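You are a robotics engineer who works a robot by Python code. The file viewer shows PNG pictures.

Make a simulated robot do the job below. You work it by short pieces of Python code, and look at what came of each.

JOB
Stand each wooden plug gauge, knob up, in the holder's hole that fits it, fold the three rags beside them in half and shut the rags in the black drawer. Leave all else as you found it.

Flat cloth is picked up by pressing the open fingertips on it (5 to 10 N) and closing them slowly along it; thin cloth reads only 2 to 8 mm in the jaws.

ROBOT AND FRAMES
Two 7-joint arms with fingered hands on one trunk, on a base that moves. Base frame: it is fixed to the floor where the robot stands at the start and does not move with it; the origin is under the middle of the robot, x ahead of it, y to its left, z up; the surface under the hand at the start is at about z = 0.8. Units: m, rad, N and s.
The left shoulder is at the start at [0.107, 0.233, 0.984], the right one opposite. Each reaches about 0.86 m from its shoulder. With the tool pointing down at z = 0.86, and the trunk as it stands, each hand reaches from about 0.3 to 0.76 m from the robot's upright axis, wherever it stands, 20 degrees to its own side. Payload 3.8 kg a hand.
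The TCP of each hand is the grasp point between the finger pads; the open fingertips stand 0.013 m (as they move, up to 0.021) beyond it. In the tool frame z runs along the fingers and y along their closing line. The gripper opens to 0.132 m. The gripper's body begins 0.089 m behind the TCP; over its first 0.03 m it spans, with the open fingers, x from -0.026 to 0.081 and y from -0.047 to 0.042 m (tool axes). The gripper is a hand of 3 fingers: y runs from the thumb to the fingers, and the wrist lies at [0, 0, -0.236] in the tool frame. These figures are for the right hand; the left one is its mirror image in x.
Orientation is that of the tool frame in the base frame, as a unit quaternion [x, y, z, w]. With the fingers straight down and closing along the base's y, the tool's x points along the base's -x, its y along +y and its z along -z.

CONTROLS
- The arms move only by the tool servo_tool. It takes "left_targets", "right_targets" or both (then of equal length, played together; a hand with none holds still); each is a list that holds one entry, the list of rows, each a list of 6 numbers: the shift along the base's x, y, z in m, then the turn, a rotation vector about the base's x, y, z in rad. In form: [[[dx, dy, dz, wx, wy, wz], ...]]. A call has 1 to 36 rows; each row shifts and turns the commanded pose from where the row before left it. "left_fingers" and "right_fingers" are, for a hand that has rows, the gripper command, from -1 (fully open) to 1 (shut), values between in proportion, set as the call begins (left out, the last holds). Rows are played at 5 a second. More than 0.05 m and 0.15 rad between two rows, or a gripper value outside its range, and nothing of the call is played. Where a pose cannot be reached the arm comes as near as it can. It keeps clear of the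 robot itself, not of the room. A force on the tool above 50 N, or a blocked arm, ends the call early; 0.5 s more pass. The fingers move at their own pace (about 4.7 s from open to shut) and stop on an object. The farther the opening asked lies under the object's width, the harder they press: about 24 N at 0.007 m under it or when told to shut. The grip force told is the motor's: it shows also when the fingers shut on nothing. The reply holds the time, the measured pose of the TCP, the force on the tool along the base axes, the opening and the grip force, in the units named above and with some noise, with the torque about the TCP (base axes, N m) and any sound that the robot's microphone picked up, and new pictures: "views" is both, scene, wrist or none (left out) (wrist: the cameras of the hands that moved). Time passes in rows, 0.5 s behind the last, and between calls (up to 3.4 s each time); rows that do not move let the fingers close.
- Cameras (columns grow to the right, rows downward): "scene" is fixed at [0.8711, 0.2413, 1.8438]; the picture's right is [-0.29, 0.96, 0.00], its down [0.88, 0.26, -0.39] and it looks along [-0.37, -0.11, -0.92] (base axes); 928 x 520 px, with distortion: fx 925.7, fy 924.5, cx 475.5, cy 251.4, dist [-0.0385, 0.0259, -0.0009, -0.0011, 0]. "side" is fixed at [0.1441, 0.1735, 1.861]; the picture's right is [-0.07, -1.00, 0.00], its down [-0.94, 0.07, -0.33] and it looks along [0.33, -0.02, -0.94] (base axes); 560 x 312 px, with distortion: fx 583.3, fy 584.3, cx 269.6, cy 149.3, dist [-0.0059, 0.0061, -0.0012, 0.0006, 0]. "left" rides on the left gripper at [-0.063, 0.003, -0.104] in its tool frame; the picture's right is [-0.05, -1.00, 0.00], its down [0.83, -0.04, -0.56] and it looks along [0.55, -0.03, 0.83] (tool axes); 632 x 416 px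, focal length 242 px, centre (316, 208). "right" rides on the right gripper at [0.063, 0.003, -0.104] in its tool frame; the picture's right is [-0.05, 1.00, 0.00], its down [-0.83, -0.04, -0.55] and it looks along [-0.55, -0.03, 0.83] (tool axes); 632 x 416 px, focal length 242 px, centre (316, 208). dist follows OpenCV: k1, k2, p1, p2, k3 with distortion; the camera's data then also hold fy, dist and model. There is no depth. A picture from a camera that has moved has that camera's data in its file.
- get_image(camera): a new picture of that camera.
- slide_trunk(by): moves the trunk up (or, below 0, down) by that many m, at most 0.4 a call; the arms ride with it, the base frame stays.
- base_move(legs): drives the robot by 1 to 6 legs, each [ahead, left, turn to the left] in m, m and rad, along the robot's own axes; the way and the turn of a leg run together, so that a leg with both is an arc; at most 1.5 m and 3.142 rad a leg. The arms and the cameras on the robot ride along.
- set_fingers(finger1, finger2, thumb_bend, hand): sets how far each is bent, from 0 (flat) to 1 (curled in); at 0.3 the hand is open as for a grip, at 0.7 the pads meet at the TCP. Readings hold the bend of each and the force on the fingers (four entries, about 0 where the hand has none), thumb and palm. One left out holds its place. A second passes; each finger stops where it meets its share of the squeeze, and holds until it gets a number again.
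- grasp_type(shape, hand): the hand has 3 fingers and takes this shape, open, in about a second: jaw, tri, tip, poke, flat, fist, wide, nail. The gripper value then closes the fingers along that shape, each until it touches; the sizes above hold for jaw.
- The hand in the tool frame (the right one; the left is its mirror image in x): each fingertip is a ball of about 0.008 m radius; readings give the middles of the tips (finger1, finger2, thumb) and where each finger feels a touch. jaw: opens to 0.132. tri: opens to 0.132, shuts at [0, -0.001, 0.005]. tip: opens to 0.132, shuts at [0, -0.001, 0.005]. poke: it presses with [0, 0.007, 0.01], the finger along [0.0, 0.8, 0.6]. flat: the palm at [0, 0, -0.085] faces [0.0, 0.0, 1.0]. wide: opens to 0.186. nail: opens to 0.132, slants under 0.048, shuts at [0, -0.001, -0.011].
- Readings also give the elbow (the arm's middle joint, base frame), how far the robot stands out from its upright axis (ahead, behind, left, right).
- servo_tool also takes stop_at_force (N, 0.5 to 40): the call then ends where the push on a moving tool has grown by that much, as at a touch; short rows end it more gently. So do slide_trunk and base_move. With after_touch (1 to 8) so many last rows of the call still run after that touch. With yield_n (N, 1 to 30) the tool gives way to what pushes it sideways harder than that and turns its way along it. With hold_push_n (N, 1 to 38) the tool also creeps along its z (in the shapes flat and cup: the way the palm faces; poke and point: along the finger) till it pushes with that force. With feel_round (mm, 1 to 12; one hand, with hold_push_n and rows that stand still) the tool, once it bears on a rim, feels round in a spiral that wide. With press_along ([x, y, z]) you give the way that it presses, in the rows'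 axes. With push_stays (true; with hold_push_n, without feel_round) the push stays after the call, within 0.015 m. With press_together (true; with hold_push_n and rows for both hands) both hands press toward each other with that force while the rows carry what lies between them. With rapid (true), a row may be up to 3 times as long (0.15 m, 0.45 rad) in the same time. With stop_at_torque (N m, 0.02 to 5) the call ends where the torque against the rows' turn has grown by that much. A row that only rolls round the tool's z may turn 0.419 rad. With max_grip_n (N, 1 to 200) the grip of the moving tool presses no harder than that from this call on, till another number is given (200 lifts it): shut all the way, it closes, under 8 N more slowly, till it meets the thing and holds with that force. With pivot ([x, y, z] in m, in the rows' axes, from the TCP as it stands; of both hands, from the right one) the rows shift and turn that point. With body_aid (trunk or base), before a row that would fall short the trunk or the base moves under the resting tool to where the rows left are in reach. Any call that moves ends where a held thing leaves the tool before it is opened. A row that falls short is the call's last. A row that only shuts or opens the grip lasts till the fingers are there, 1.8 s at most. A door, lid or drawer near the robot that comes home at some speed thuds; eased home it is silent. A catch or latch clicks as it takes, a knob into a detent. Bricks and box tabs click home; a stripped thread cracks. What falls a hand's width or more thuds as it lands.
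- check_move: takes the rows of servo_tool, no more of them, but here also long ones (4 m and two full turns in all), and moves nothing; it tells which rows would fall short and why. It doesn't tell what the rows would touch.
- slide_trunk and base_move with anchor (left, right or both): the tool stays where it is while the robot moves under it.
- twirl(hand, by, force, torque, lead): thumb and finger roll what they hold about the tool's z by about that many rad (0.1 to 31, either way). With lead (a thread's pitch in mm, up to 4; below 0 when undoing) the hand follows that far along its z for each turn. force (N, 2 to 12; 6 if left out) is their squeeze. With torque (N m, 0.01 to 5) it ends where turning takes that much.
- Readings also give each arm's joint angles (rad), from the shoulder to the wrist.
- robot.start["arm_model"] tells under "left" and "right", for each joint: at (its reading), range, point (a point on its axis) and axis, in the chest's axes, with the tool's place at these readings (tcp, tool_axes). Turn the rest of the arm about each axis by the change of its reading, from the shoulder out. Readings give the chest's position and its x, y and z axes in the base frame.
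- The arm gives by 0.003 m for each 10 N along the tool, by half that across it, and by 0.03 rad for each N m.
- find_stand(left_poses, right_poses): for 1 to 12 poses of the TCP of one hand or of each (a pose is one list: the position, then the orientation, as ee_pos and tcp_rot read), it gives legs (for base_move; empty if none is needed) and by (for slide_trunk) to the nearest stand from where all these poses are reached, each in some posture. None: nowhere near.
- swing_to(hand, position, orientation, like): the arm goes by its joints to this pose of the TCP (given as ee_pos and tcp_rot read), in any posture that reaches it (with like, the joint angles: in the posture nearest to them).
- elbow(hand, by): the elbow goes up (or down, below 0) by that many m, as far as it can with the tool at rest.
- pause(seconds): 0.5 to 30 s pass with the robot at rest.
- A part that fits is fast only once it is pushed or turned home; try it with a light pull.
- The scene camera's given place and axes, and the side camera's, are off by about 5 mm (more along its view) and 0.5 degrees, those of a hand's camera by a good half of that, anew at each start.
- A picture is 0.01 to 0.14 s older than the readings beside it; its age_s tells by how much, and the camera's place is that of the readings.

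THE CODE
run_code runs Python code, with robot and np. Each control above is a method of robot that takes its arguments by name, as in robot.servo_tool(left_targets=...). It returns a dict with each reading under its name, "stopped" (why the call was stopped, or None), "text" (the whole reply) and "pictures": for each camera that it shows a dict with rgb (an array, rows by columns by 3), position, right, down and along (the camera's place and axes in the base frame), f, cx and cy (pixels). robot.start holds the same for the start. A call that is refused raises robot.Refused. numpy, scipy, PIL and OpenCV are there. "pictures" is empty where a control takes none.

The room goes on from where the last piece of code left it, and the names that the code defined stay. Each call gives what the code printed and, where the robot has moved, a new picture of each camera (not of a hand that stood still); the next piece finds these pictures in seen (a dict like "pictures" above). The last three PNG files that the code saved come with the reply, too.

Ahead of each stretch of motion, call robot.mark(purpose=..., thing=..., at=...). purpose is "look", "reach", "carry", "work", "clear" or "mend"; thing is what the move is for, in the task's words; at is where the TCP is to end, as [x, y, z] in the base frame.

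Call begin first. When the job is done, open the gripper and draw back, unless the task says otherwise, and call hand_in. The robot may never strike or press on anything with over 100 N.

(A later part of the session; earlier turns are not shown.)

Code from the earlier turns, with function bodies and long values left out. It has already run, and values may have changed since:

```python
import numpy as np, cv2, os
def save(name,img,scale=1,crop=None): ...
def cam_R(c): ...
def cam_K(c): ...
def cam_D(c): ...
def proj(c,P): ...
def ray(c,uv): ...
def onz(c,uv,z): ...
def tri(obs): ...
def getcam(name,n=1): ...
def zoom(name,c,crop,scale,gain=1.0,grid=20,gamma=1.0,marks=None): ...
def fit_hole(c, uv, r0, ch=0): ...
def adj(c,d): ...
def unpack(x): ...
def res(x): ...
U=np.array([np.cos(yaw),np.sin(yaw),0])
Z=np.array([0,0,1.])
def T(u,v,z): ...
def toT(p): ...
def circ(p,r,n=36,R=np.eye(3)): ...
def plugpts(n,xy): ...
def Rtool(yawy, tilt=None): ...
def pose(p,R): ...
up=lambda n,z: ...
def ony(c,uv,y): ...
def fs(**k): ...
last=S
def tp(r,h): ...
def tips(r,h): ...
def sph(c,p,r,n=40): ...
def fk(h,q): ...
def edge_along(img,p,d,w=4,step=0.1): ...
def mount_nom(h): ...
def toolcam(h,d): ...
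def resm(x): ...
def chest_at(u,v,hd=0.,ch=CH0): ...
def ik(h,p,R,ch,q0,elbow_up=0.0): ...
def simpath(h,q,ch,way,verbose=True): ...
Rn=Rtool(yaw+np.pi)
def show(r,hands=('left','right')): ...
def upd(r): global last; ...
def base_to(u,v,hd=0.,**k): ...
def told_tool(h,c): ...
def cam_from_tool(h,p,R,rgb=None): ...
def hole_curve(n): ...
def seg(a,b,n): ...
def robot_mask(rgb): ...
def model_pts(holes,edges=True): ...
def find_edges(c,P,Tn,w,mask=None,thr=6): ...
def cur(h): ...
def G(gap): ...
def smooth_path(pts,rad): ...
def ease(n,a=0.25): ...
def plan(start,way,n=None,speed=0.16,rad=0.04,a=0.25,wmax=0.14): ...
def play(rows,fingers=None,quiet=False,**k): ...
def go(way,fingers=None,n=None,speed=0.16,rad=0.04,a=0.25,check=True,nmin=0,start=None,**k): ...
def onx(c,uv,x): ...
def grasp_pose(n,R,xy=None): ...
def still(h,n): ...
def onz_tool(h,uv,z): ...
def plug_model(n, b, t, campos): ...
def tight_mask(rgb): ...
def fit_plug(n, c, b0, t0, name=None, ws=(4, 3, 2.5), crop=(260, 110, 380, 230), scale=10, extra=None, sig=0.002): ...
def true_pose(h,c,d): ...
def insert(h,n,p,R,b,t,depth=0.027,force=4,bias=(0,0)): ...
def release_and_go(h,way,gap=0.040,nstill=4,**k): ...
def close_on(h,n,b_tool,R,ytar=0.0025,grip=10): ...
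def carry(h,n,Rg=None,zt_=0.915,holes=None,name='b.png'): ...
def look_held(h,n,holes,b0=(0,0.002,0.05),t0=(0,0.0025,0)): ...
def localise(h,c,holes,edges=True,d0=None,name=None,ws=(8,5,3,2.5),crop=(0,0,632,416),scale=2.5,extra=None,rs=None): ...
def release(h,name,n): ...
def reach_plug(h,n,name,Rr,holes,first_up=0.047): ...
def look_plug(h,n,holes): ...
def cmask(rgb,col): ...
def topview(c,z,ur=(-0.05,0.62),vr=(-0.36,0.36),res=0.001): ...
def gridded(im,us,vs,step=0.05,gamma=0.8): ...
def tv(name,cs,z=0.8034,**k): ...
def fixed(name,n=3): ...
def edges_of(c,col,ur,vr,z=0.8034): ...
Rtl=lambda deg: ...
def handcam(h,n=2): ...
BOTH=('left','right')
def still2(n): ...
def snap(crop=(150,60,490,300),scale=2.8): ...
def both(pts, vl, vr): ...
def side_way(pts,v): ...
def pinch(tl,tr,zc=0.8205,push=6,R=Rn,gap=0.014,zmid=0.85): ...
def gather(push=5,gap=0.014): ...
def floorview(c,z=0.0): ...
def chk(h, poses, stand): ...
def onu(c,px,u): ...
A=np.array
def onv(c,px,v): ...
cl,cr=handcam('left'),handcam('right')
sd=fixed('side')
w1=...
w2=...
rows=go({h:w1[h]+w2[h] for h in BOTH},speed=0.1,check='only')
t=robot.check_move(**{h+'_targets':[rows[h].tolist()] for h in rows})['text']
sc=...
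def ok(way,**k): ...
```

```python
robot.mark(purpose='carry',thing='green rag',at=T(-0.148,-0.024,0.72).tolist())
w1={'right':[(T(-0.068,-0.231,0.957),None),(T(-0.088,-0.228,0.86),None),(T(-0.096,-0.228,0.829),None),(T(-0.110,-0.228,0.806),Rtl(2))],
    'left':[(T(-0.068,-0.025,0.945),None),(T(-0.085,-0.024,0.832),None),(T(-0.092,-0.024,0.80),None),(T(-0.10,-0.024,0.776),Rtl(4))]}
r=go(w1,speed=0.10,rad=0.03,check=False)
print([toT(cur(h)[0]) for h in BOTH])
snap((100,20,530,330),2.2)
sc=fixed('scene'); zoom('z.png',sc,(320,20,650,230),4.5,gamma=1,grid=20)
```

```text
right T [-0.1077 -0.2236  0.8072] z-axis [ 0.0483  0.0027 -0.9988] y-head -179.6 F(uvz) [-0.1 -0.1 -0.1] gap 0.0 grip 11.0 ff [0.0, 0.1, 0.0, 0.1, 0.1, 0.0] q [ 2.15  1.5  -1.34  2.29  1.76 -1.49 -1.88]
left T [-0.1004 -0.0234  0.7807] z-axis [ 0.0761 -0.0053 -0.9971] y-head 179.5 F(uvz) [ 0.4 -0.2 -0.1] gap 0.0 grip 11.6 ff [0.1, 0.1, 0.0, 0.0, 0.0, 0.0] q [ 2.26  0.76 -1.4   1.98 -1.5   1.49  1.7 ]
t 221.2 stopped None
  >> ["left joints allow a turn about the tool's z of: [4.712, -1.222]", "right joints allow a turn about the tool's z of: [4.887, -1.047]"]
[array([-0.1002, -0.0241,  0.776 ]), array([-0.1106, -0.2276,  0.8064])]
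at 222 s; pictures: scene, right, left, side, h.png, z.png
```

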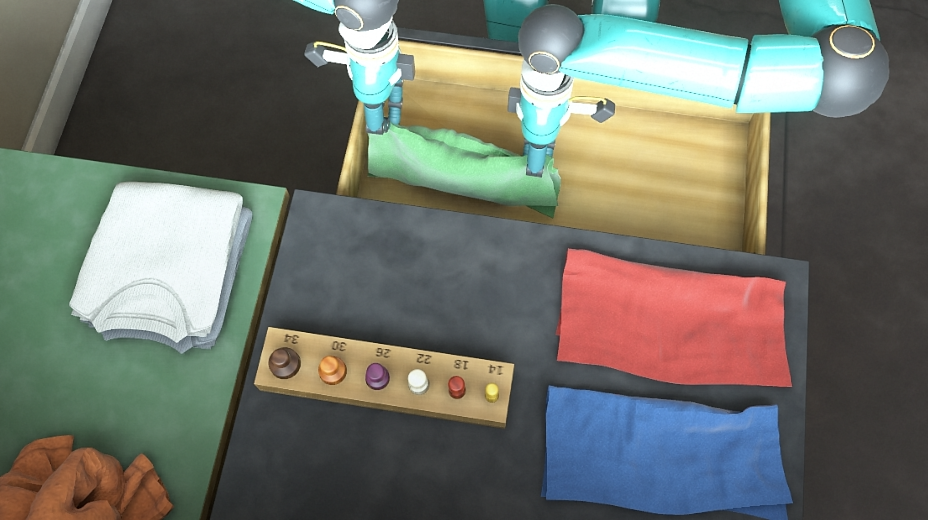

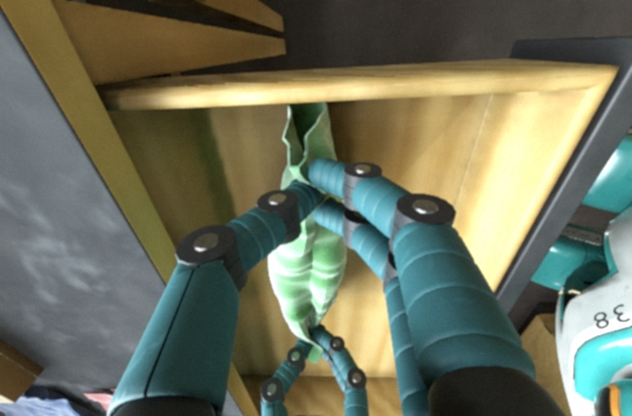

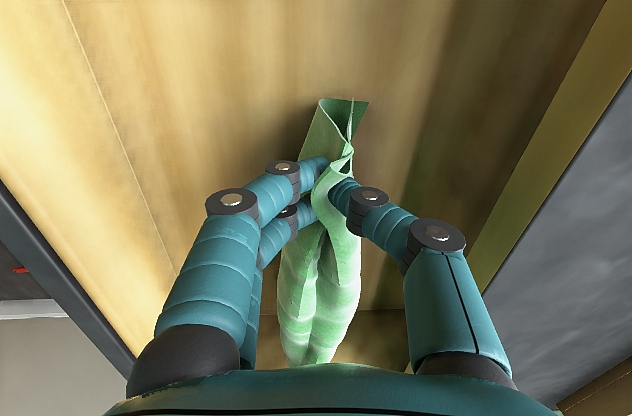

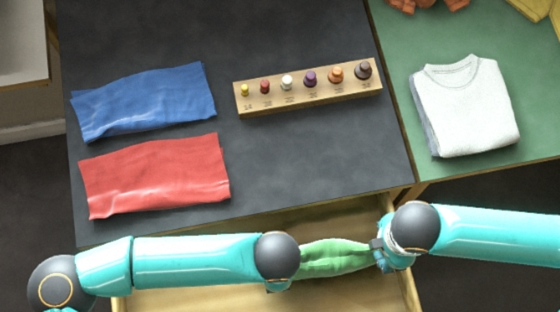

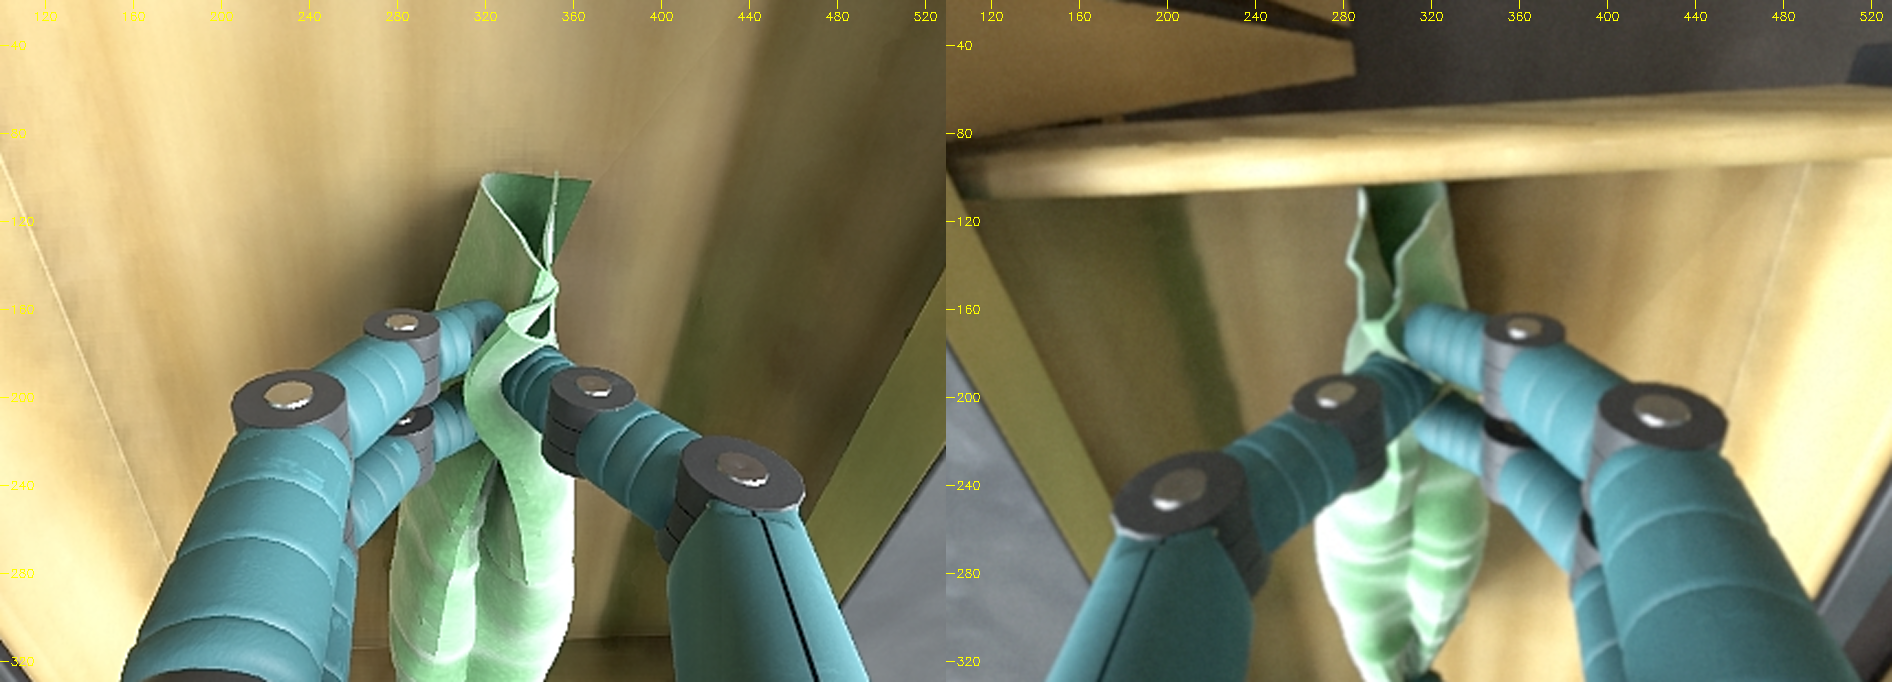

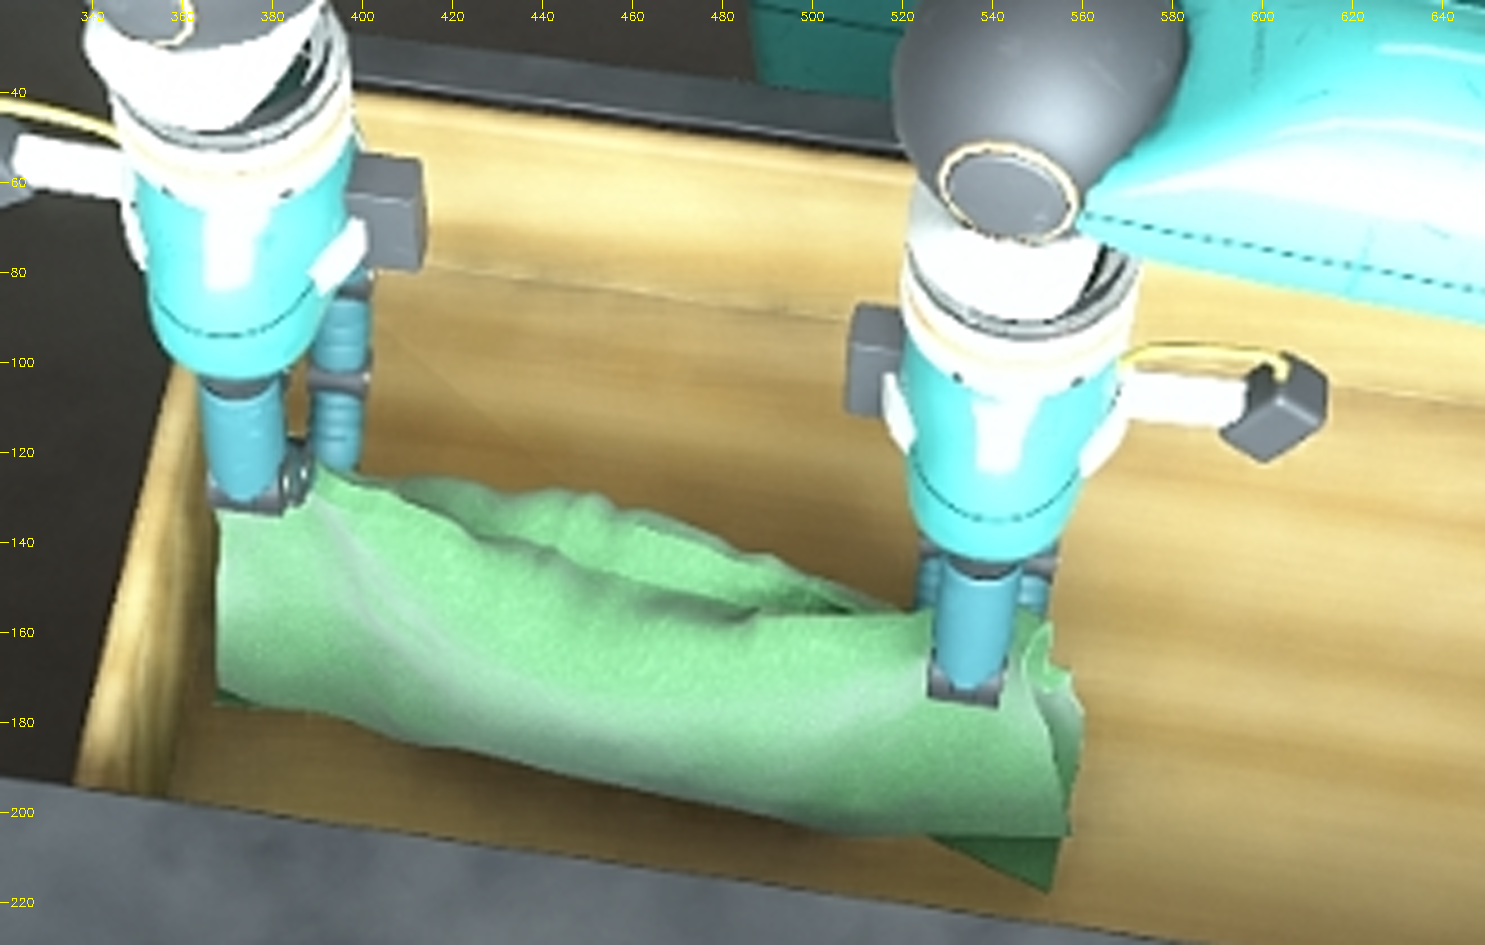

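```python
cl,cr=handcam('left'),handcam('right')
for nm,c,a,b in(('L far',cl,(557.5,204.5),(352,97)),('L near',cl,(552.5,217),(368,102))):
    p,e=tri([(sc,A(a)),(c,A(b))]); print(nm,toT(p),e)
print('R near',toT(onz(sc,(367.5,176.5),0.694)),'R far',toT(onz(sc,(367.5,172.5),0.698)))
for px in((410,184.5),(450,190.5),(490,201),(510,204.5)): print(toT(onz(sc,px,0.70)),toT(onz(sc,px,0.73)))
```

```text
L far [-0.0753  0.0117  0.7046] [array([0.7, 0.3]), array([-0.5,  1.6])]
L near [-0.0604  0.0072  0.6946] [array([0.6, 0.2]), array([-0.4,  1.2])]
R near [-0.0827 -0.2555  0.694 ] R far [-0.0869 -0.2559  0.698 ]
[-0.0767 -0.1938  0.7   ] [-0.0621 -0.1891  0.73  ]
[-0.0761 -0.1378  0.7   ] [-0.0615 -0.1345  0.73  ]
[-0.0688 -0.0811  0.7   ] [-0.0544 -0.0793  0.73  ]
[-0.0678 -0.0534  0.7   ] [-0.0534 -0.0523  0.73  ]
at 222 s; pictures: none, as the robot has not moved
```

```python
w2={'right':[(T(-0.158,-0.228,0.768),None),(T(-0.185,-0.228,0.72),Rtl(0))],'left':[(T(-0.097,-0.025,0.767),None),(T(-0.122,-0.025,0.747),None),(T(-0.146,-0.025,0.722),Rtl(10))]}
print(ok(w2,speed=0.08,rad=0.015))
r=go(w2,speed=0.08,rad=0.015,check=False)
print([toT(cur(h)[0]) for h in BOTH])
snap((100,20,530,330),2.2)
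sc=fixed('scene'); zoom('z.png',sc,(320,20,650,230),4.5,gamma=1,grid=20)
```

```text
every row is in reach left 
right T [-0.1819 -0.2247  0.7208] z-axis [ 0.013   0.0034 -0.9999] y-head 179.9 F(uvz) [ 0.3  0.4 -0.4] gap 0.0 grip 11.0 ff [0.0, 0.1, 0.1, 0.0, 0.0, 0.0] q [ 1.16  1.18 -0.45  2.51  1.44 -1.91 -1.72]
left T [-0.1459 -0.0242  0.7266] z-axis [ 0.1722 -0.0006 -0.9851] y-head 179.5 F(uvz) [-0.1 -0.6 -0.1] gap 0.0 grip 10.5 ff [0.1, 0.0, 0.1, 0.0, 0.0, 0.0] q [ 2.22  0.7  -1.51  2.18 -1.72  1.44  1.98]
t 224.3 stopped None
  >> ["left joints allow a turn about the tool's z of: [4.887, -1.047]", "right joints allow a turn about the tool's z of: [4.712, -1.222]"]
[array([-0.1458, -0.0252,  0.7217]), array([-0.1848, -0.229 ,  0.7191])]
at 224 s; pictures: scene, right, left, side, h.png, z.png
```

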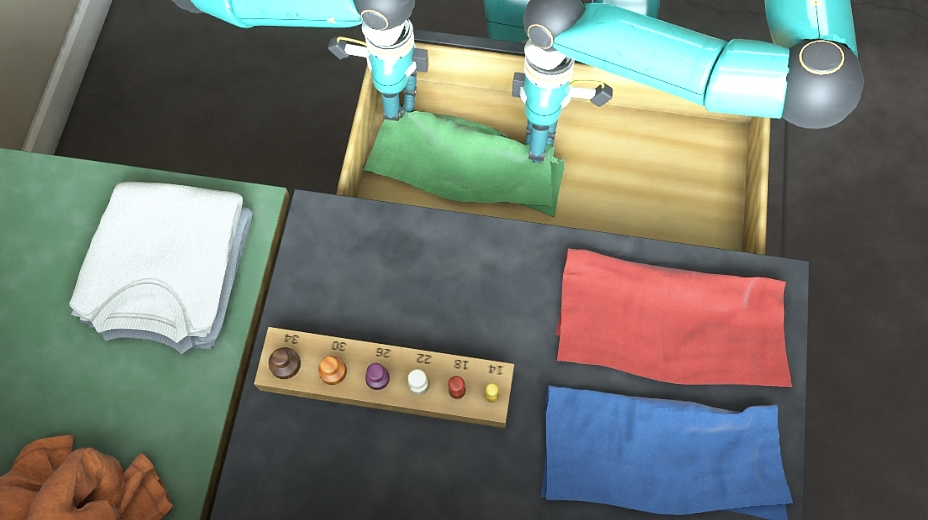

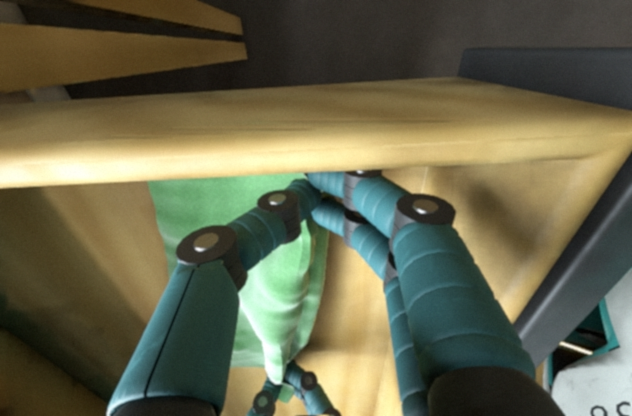

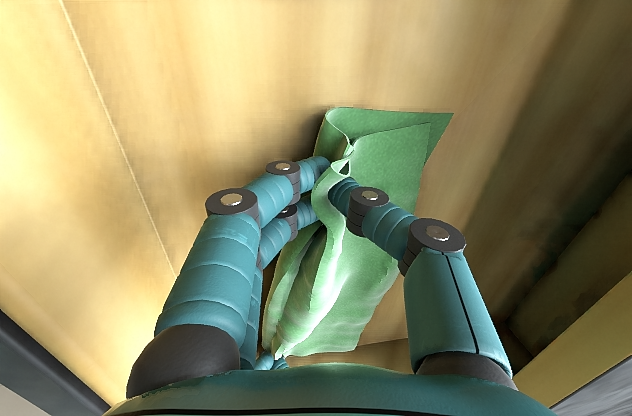

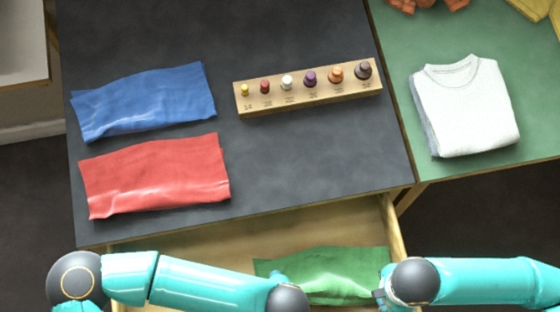

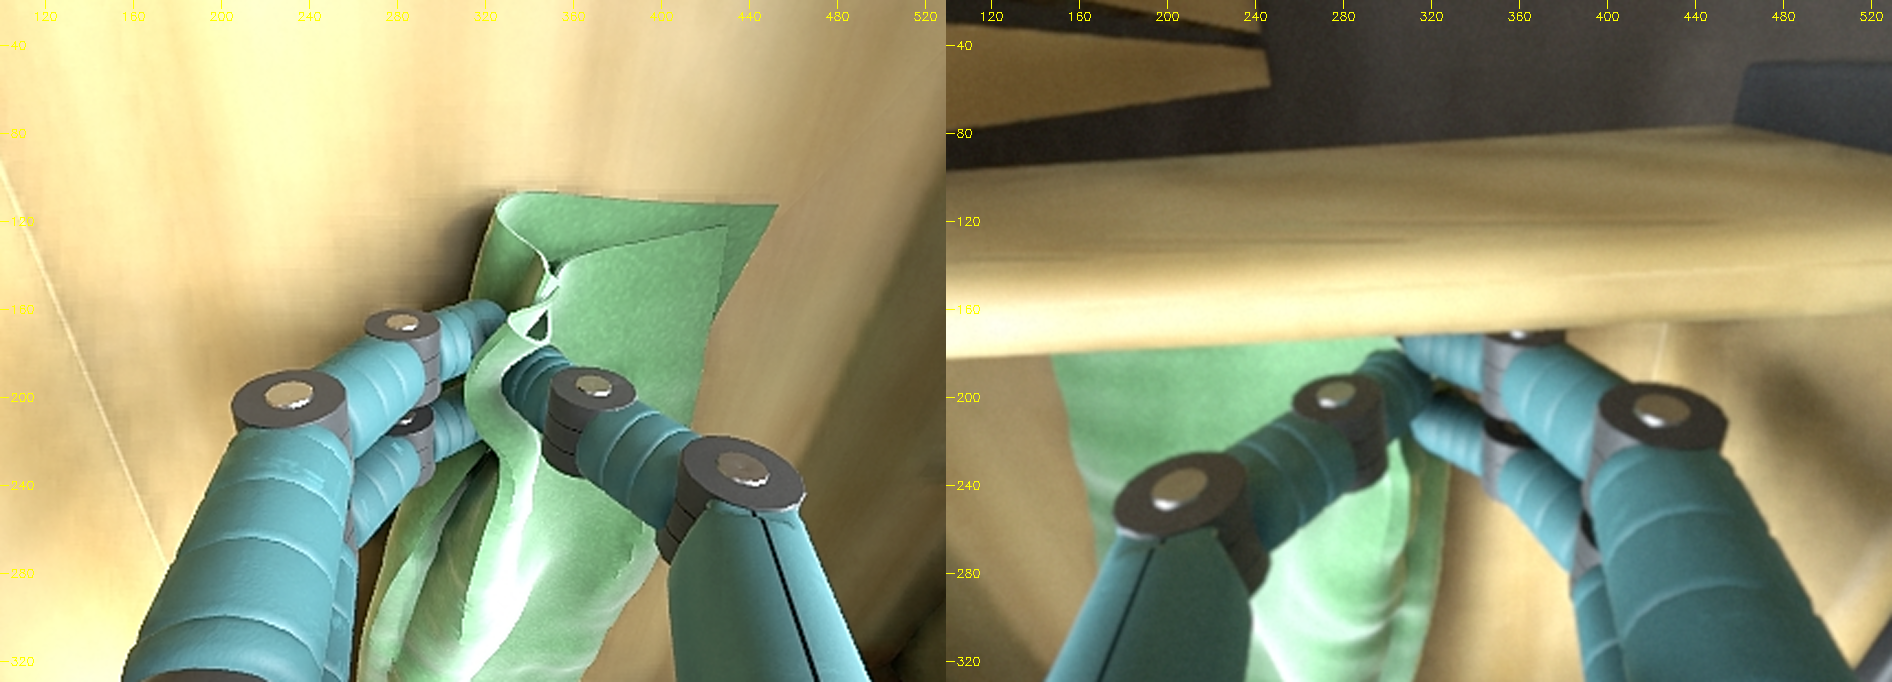

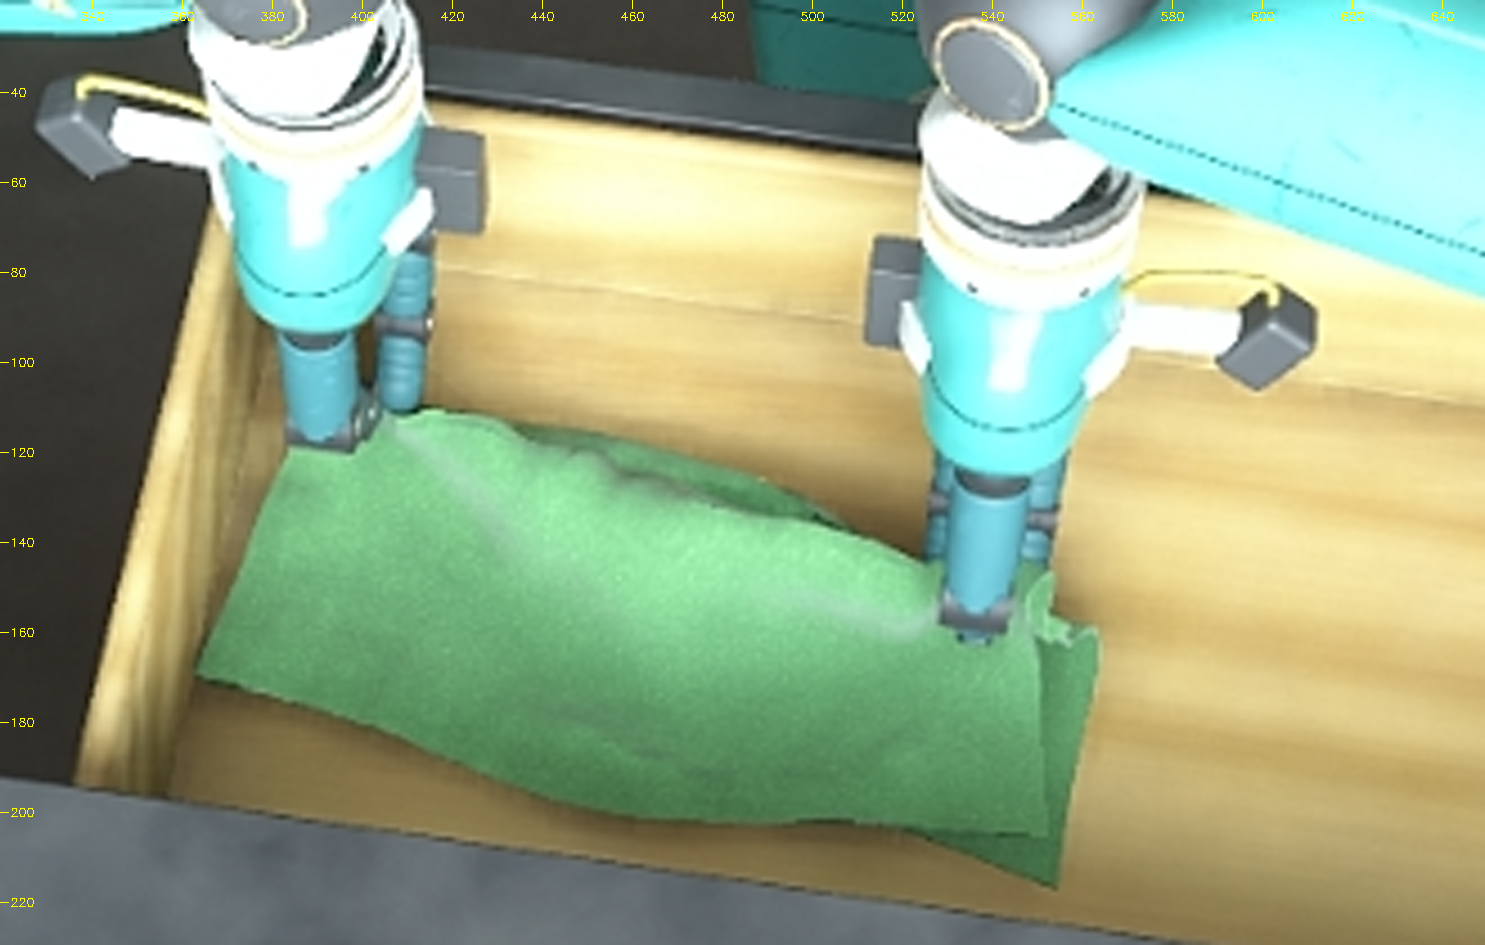

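```python
robot.mark(purpose='clear',thing='green rag',at=T(0.02,0.10,0.885).tolist())
rows={h:np.zeros((5,6)) for h in BOTH}
rows['left'][1:,:3]=(-U*0.022+Z*0.006)/4; rows['right'][2:,:3]=(Z*0.008)/3
r=play(rows,{'left':G(0.046),'right':G(0.022)},quiet=True)
way={'left':[(T(-0.175,-0.022,0.77),None),(T(-0.14,0.02,0.865),None),(T(0.02,0.102,0.885),Rn)],'right':[(T(-0.18,-0.226,0.77),None),(T(-0.14,-0.185,0.865),None),(T(0.02,-0.104,0.885),Rn)]}
print(ok(way,speed=0.15,rad=0.04))
snap((100,20,530,330),2.2)
```

```text
>> ["left joints allow a turn about the tool's z of: [5.061, -0.873]", "right joints allow a turn about the tool's z of: [4.712, -1.222]"]
every row is in reach left
at 226 s; pictures: scene, right, left, side, h.png
```

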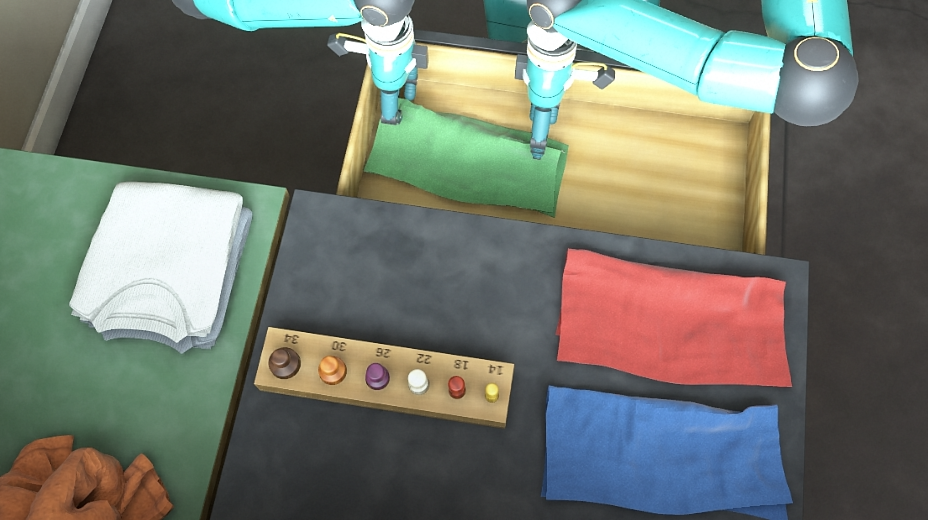

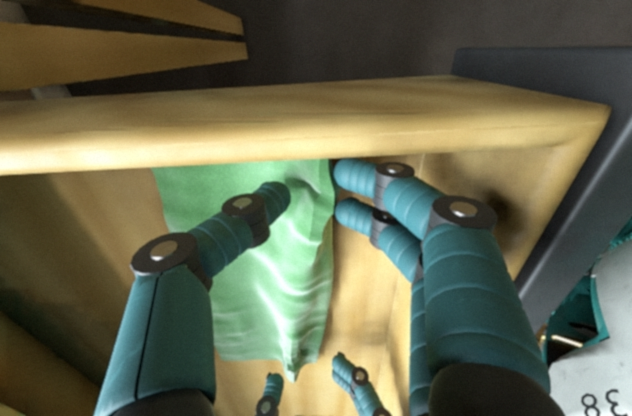

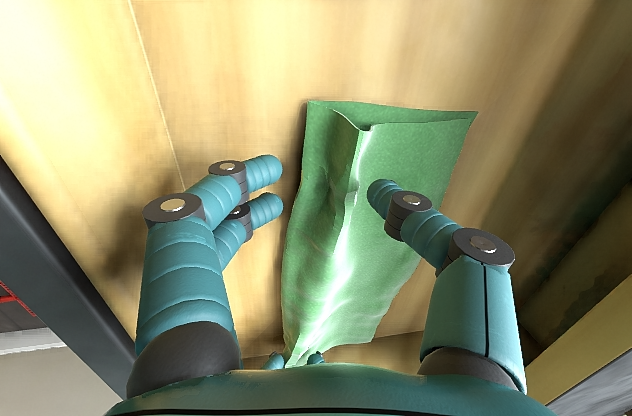

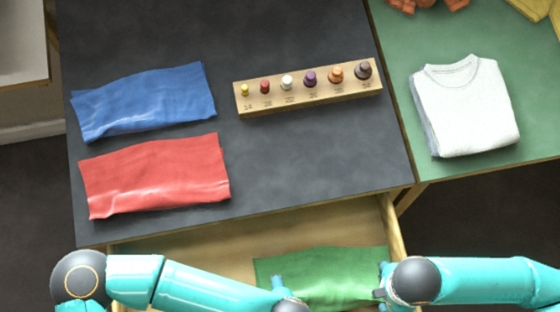

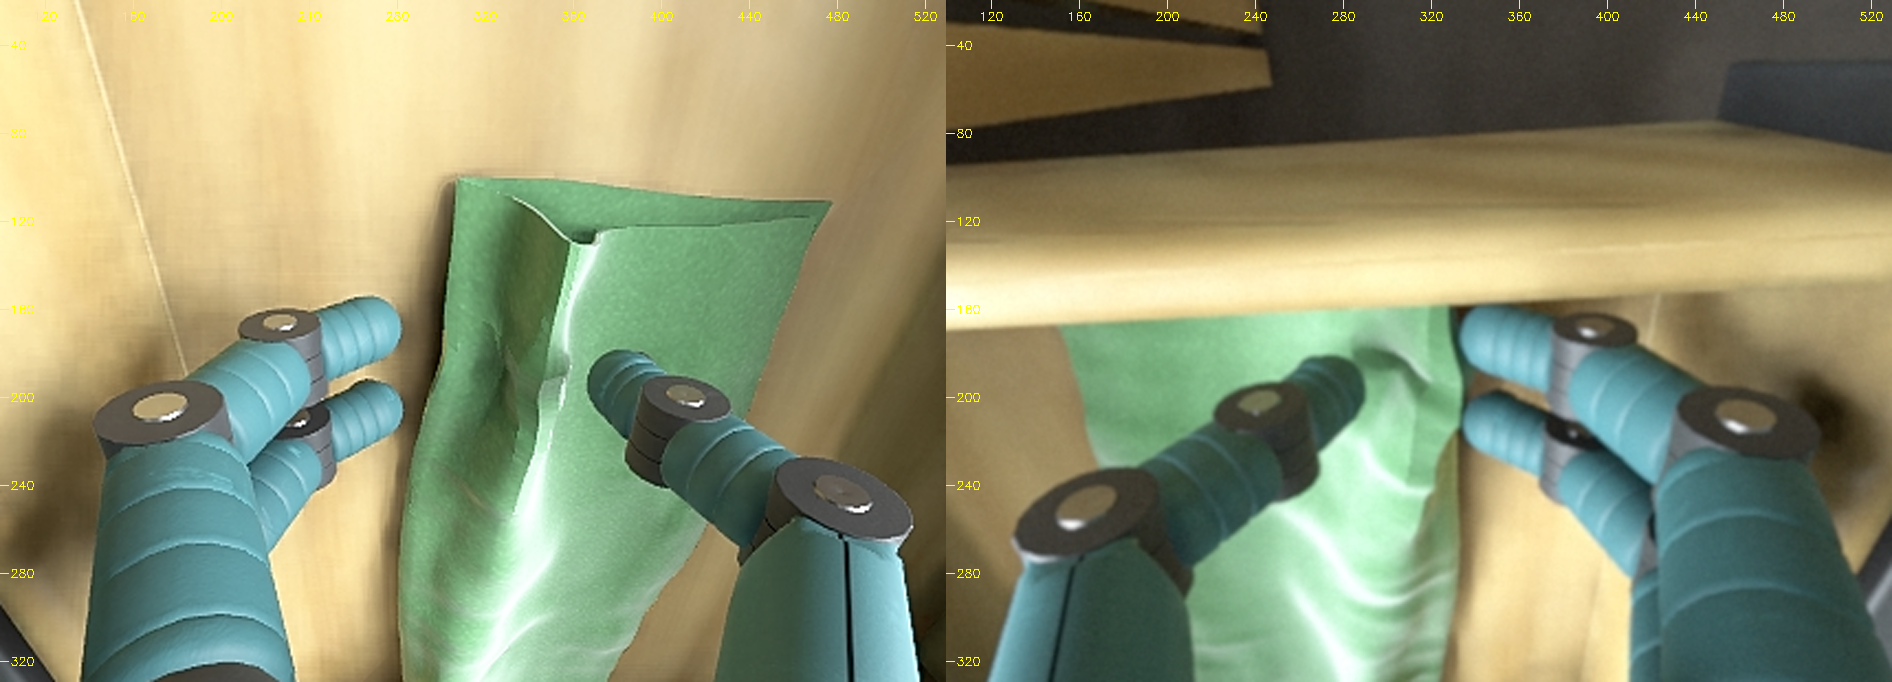

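```python
r=go(way,speed=0.15,rad=0.04,check=False)
print(r['right_elbow'],toT(r['right_elbow']))
if not r['stopped']:
    robot.mark(purpose='reach',thing='red rag',at=T(0.045,0.262,0.885).tolist())
    r=base_to(-0.507,0.15); print(r['stopped'],[toT(cur(h)[0]) for h in BOTH])
snap((130,40,500,300),2.55)
cs=[fixed('scene'),fixed('side')]
tv('tv.png',cs,z=0.696,ur=(-0.3,0.05),vr=(-0.3,0.3),res=0.0007)
```

```text
left T [0.0197 0.1018 0.8893] z-axis [ 0.0011 -0.0043 -1.    ] y-head 178.9 F(uvz) [ 0.1 -0.3 -0.3] gap 0.0461 grip 0.0 ff [0.0, 0.0, 0.0, 0.1, 0.0, 0.1] q [ 2.3   1.02 -1.28  1.58 -1.32  1.74  1.09]
right T [ 0.0235 -0.0999  0.8869] z-axis [ 0.0141 -0.0009 -0.9999] y-head 180.0 F(uvz) [-0.5  0.1 -0.5] gap 0.023 grip 0.0 ff [0.0, 0.1, 0.0, 0.1, 0.0, 0.1] q [ 2.23  0.92 -1.15  1.53  1.73 -1.81 -2.  ]
t 229.7 stopped None
  >> ["left joints allow a turn about the tool's z of: [4.014, -1.92]", "right joints allow a turn about the tool's z of: [5.061, -0.873]"]
[0.316, -0.1699, 1.047] [-0.1243 -0.3492  1.047 ]
base [-0.509   0.1485] -0.0661402223254634
None [array([0.0423, 0.262 , 0.8847]), array([0.0434, 0.0564, 0.886 ])]
at 232 s; pictures: scene, right, left, side, h.png, tv.png
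```

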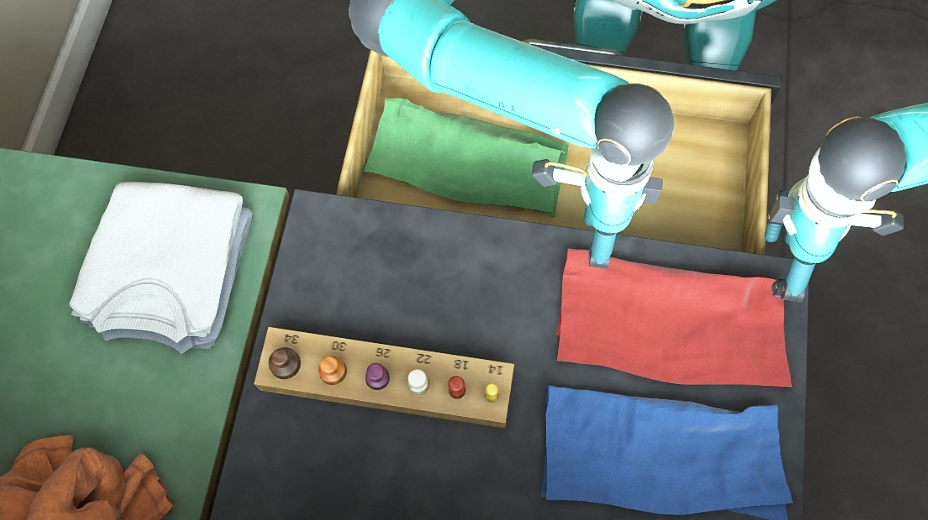

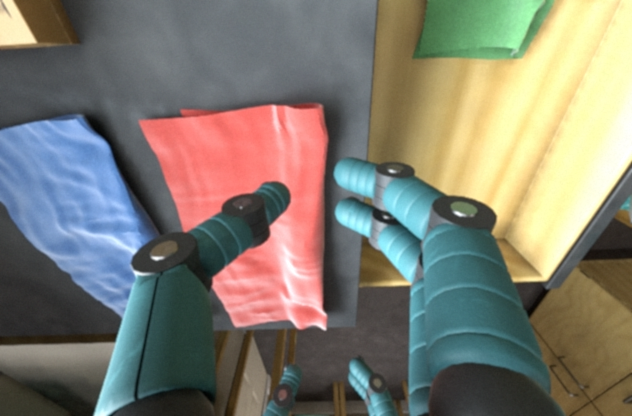

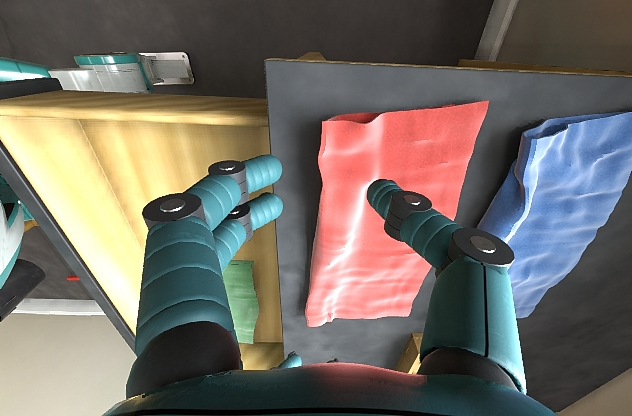

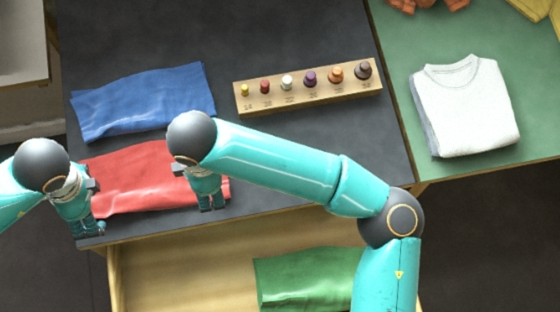

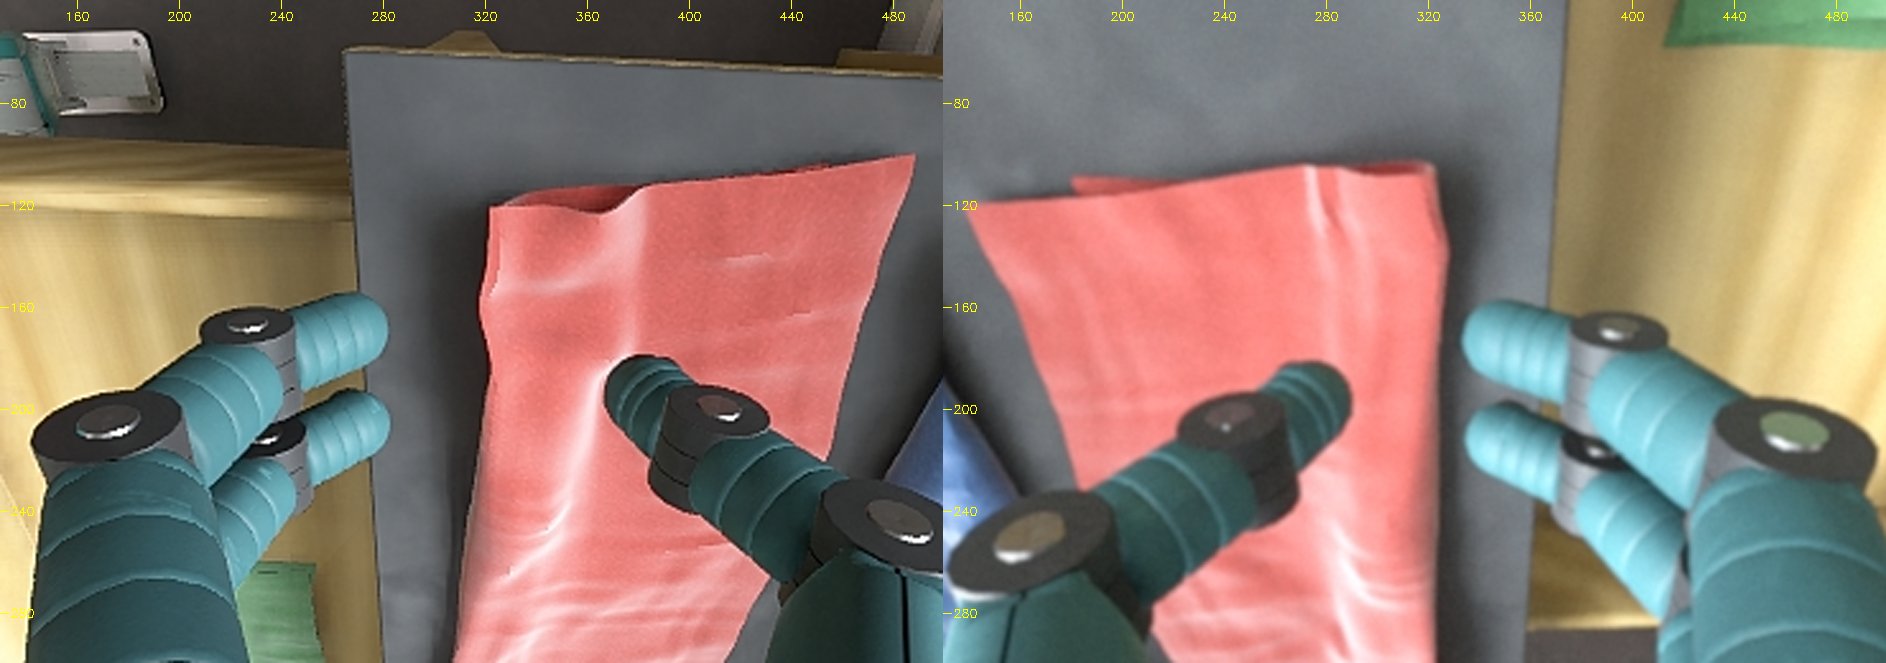

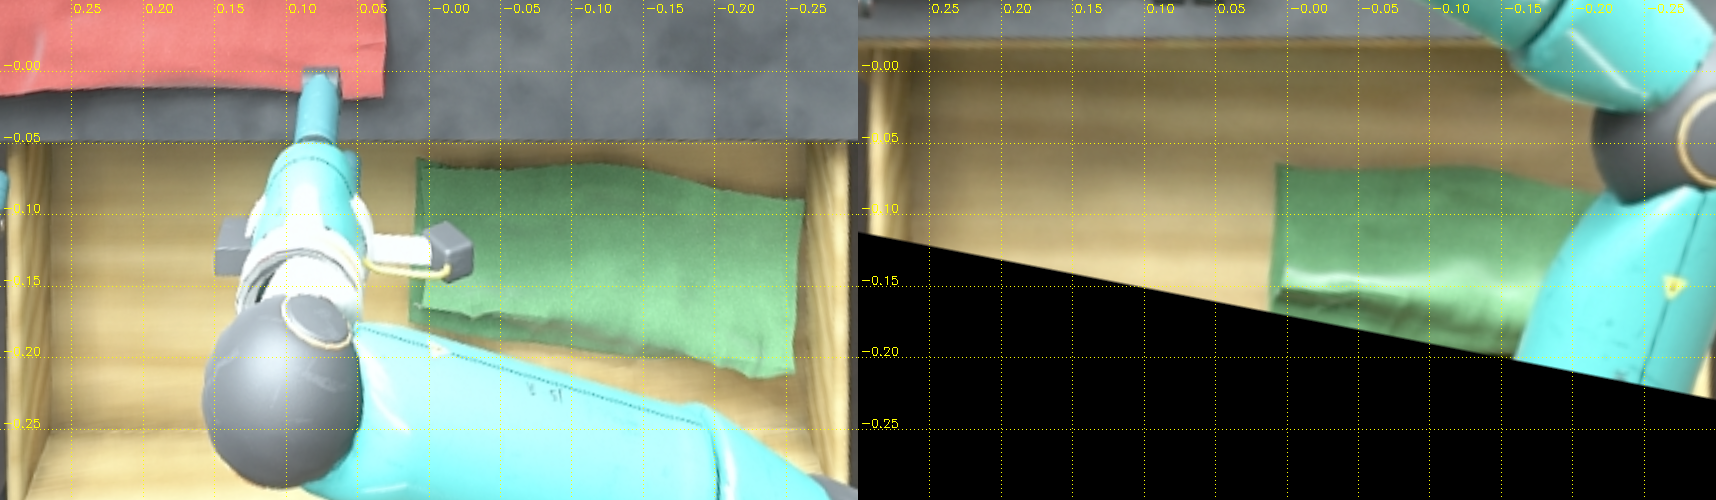

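```python
cl,cr=handcam('left'),handcam('right'); sc=fixed('scene')
pa=toT(tri([(cr,A((322,106.))),(sc,A((568.5,249.5)))])[0]); pb=toT(tri([(cl,A((322,121.))),(cr,A((326,329.)))])[0]); print(pa,pb)
print('R apex at hand',toT(onz(cr,(327,135),pa[2])),toT(onz(cr,(325,160),pa[2])),'L',toT(onz(cl,(318,160),pb[2])),toT(onz(cl,(322,185),pb[2])))
print('corners R',toT(onz(cr,(180,109),0.803)),toT(onz(cr,(139,120),0.805)),'L',toT(onz(cl,(456,104),0.803)),toT(onz(cl,(488,100),0.805)))
robot.mark(purpose='reach',thing='red rag',at=T(0.0515,0.263,0.816).tolist())
way={'left':[(T(0.0515,0.263,0.86),Rtl(-1)),(T(0.0515,0.263,0.8165),Rtl(-1))],'right':[(T(0.0485,0.056,0.86),Rn),(T(0.0485,0.056,0.8165),Rn)]}
if abs(pa[0]-0.032)<0.006 and abs(pb[0]-0.04)<0.008:
    r=go(way,fingers={'left':G(0.040),'right':G(0.046)},speed=0.07,rad=0.015,check=False,max_grip_n=11)
    print([toT(cur(h)[0]) for h in BOTH])
    snap()
```

```text
[0.0362 0.0276 0.8144] [0.0417 0.2844 0.8225]
R apex at hand [0.0337 0.0462 0.8144] [0.0357 0.0654 0.8144] L [0.0404 0.2555 0.8225] [0.0446 0.2341 0.8225]
corners R [0.1399 0.0253 0.803 ] [0.1719 0.031  0.805 ] L [0.1417 0.2957 0.803 ] [0.163  0.2997 0.805 ]
left T [0.0518 0.2645 0.8216] z-axis [-0.0199 -0.0014 -0.9998] y-head 179.2 F(uvz) [-0.1 -0.2  1.1] gap 0.039 grip 0.0 ff [0.0, 0.1, 0.0, 0.0, 0.0, 0.0] q [ 2.18  1.   -1.31  1.59 -1.4   1.64  1.07]
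right T [0.0512 0.061  0.8175] z-axis [ 0.0141 -0.0009 -0.9999] y-head -179.9 F(uvz) [ 0.3  0.3 -0.2] gap 0.0464 grip 0.1 ff [0.0, 0.0, 0.0, 0.1, 0.0, 0.0] q [ 2.11  0.91 -1.18  1.58  1.64 -1.71 -1.99]
t 233.5 stopped None
  >> ["left joints allow a turn about the tool's z of: [4.014, -1.92]", "right joints allow a turn about the tool's z of: [5.061, -0.873]"]
[array([0.0517, 0.2636, 0.8168]), array([0.0483, 0.057 , 0.8165])]
at 234 s; pictures: scene, right, left, side, h.png
```

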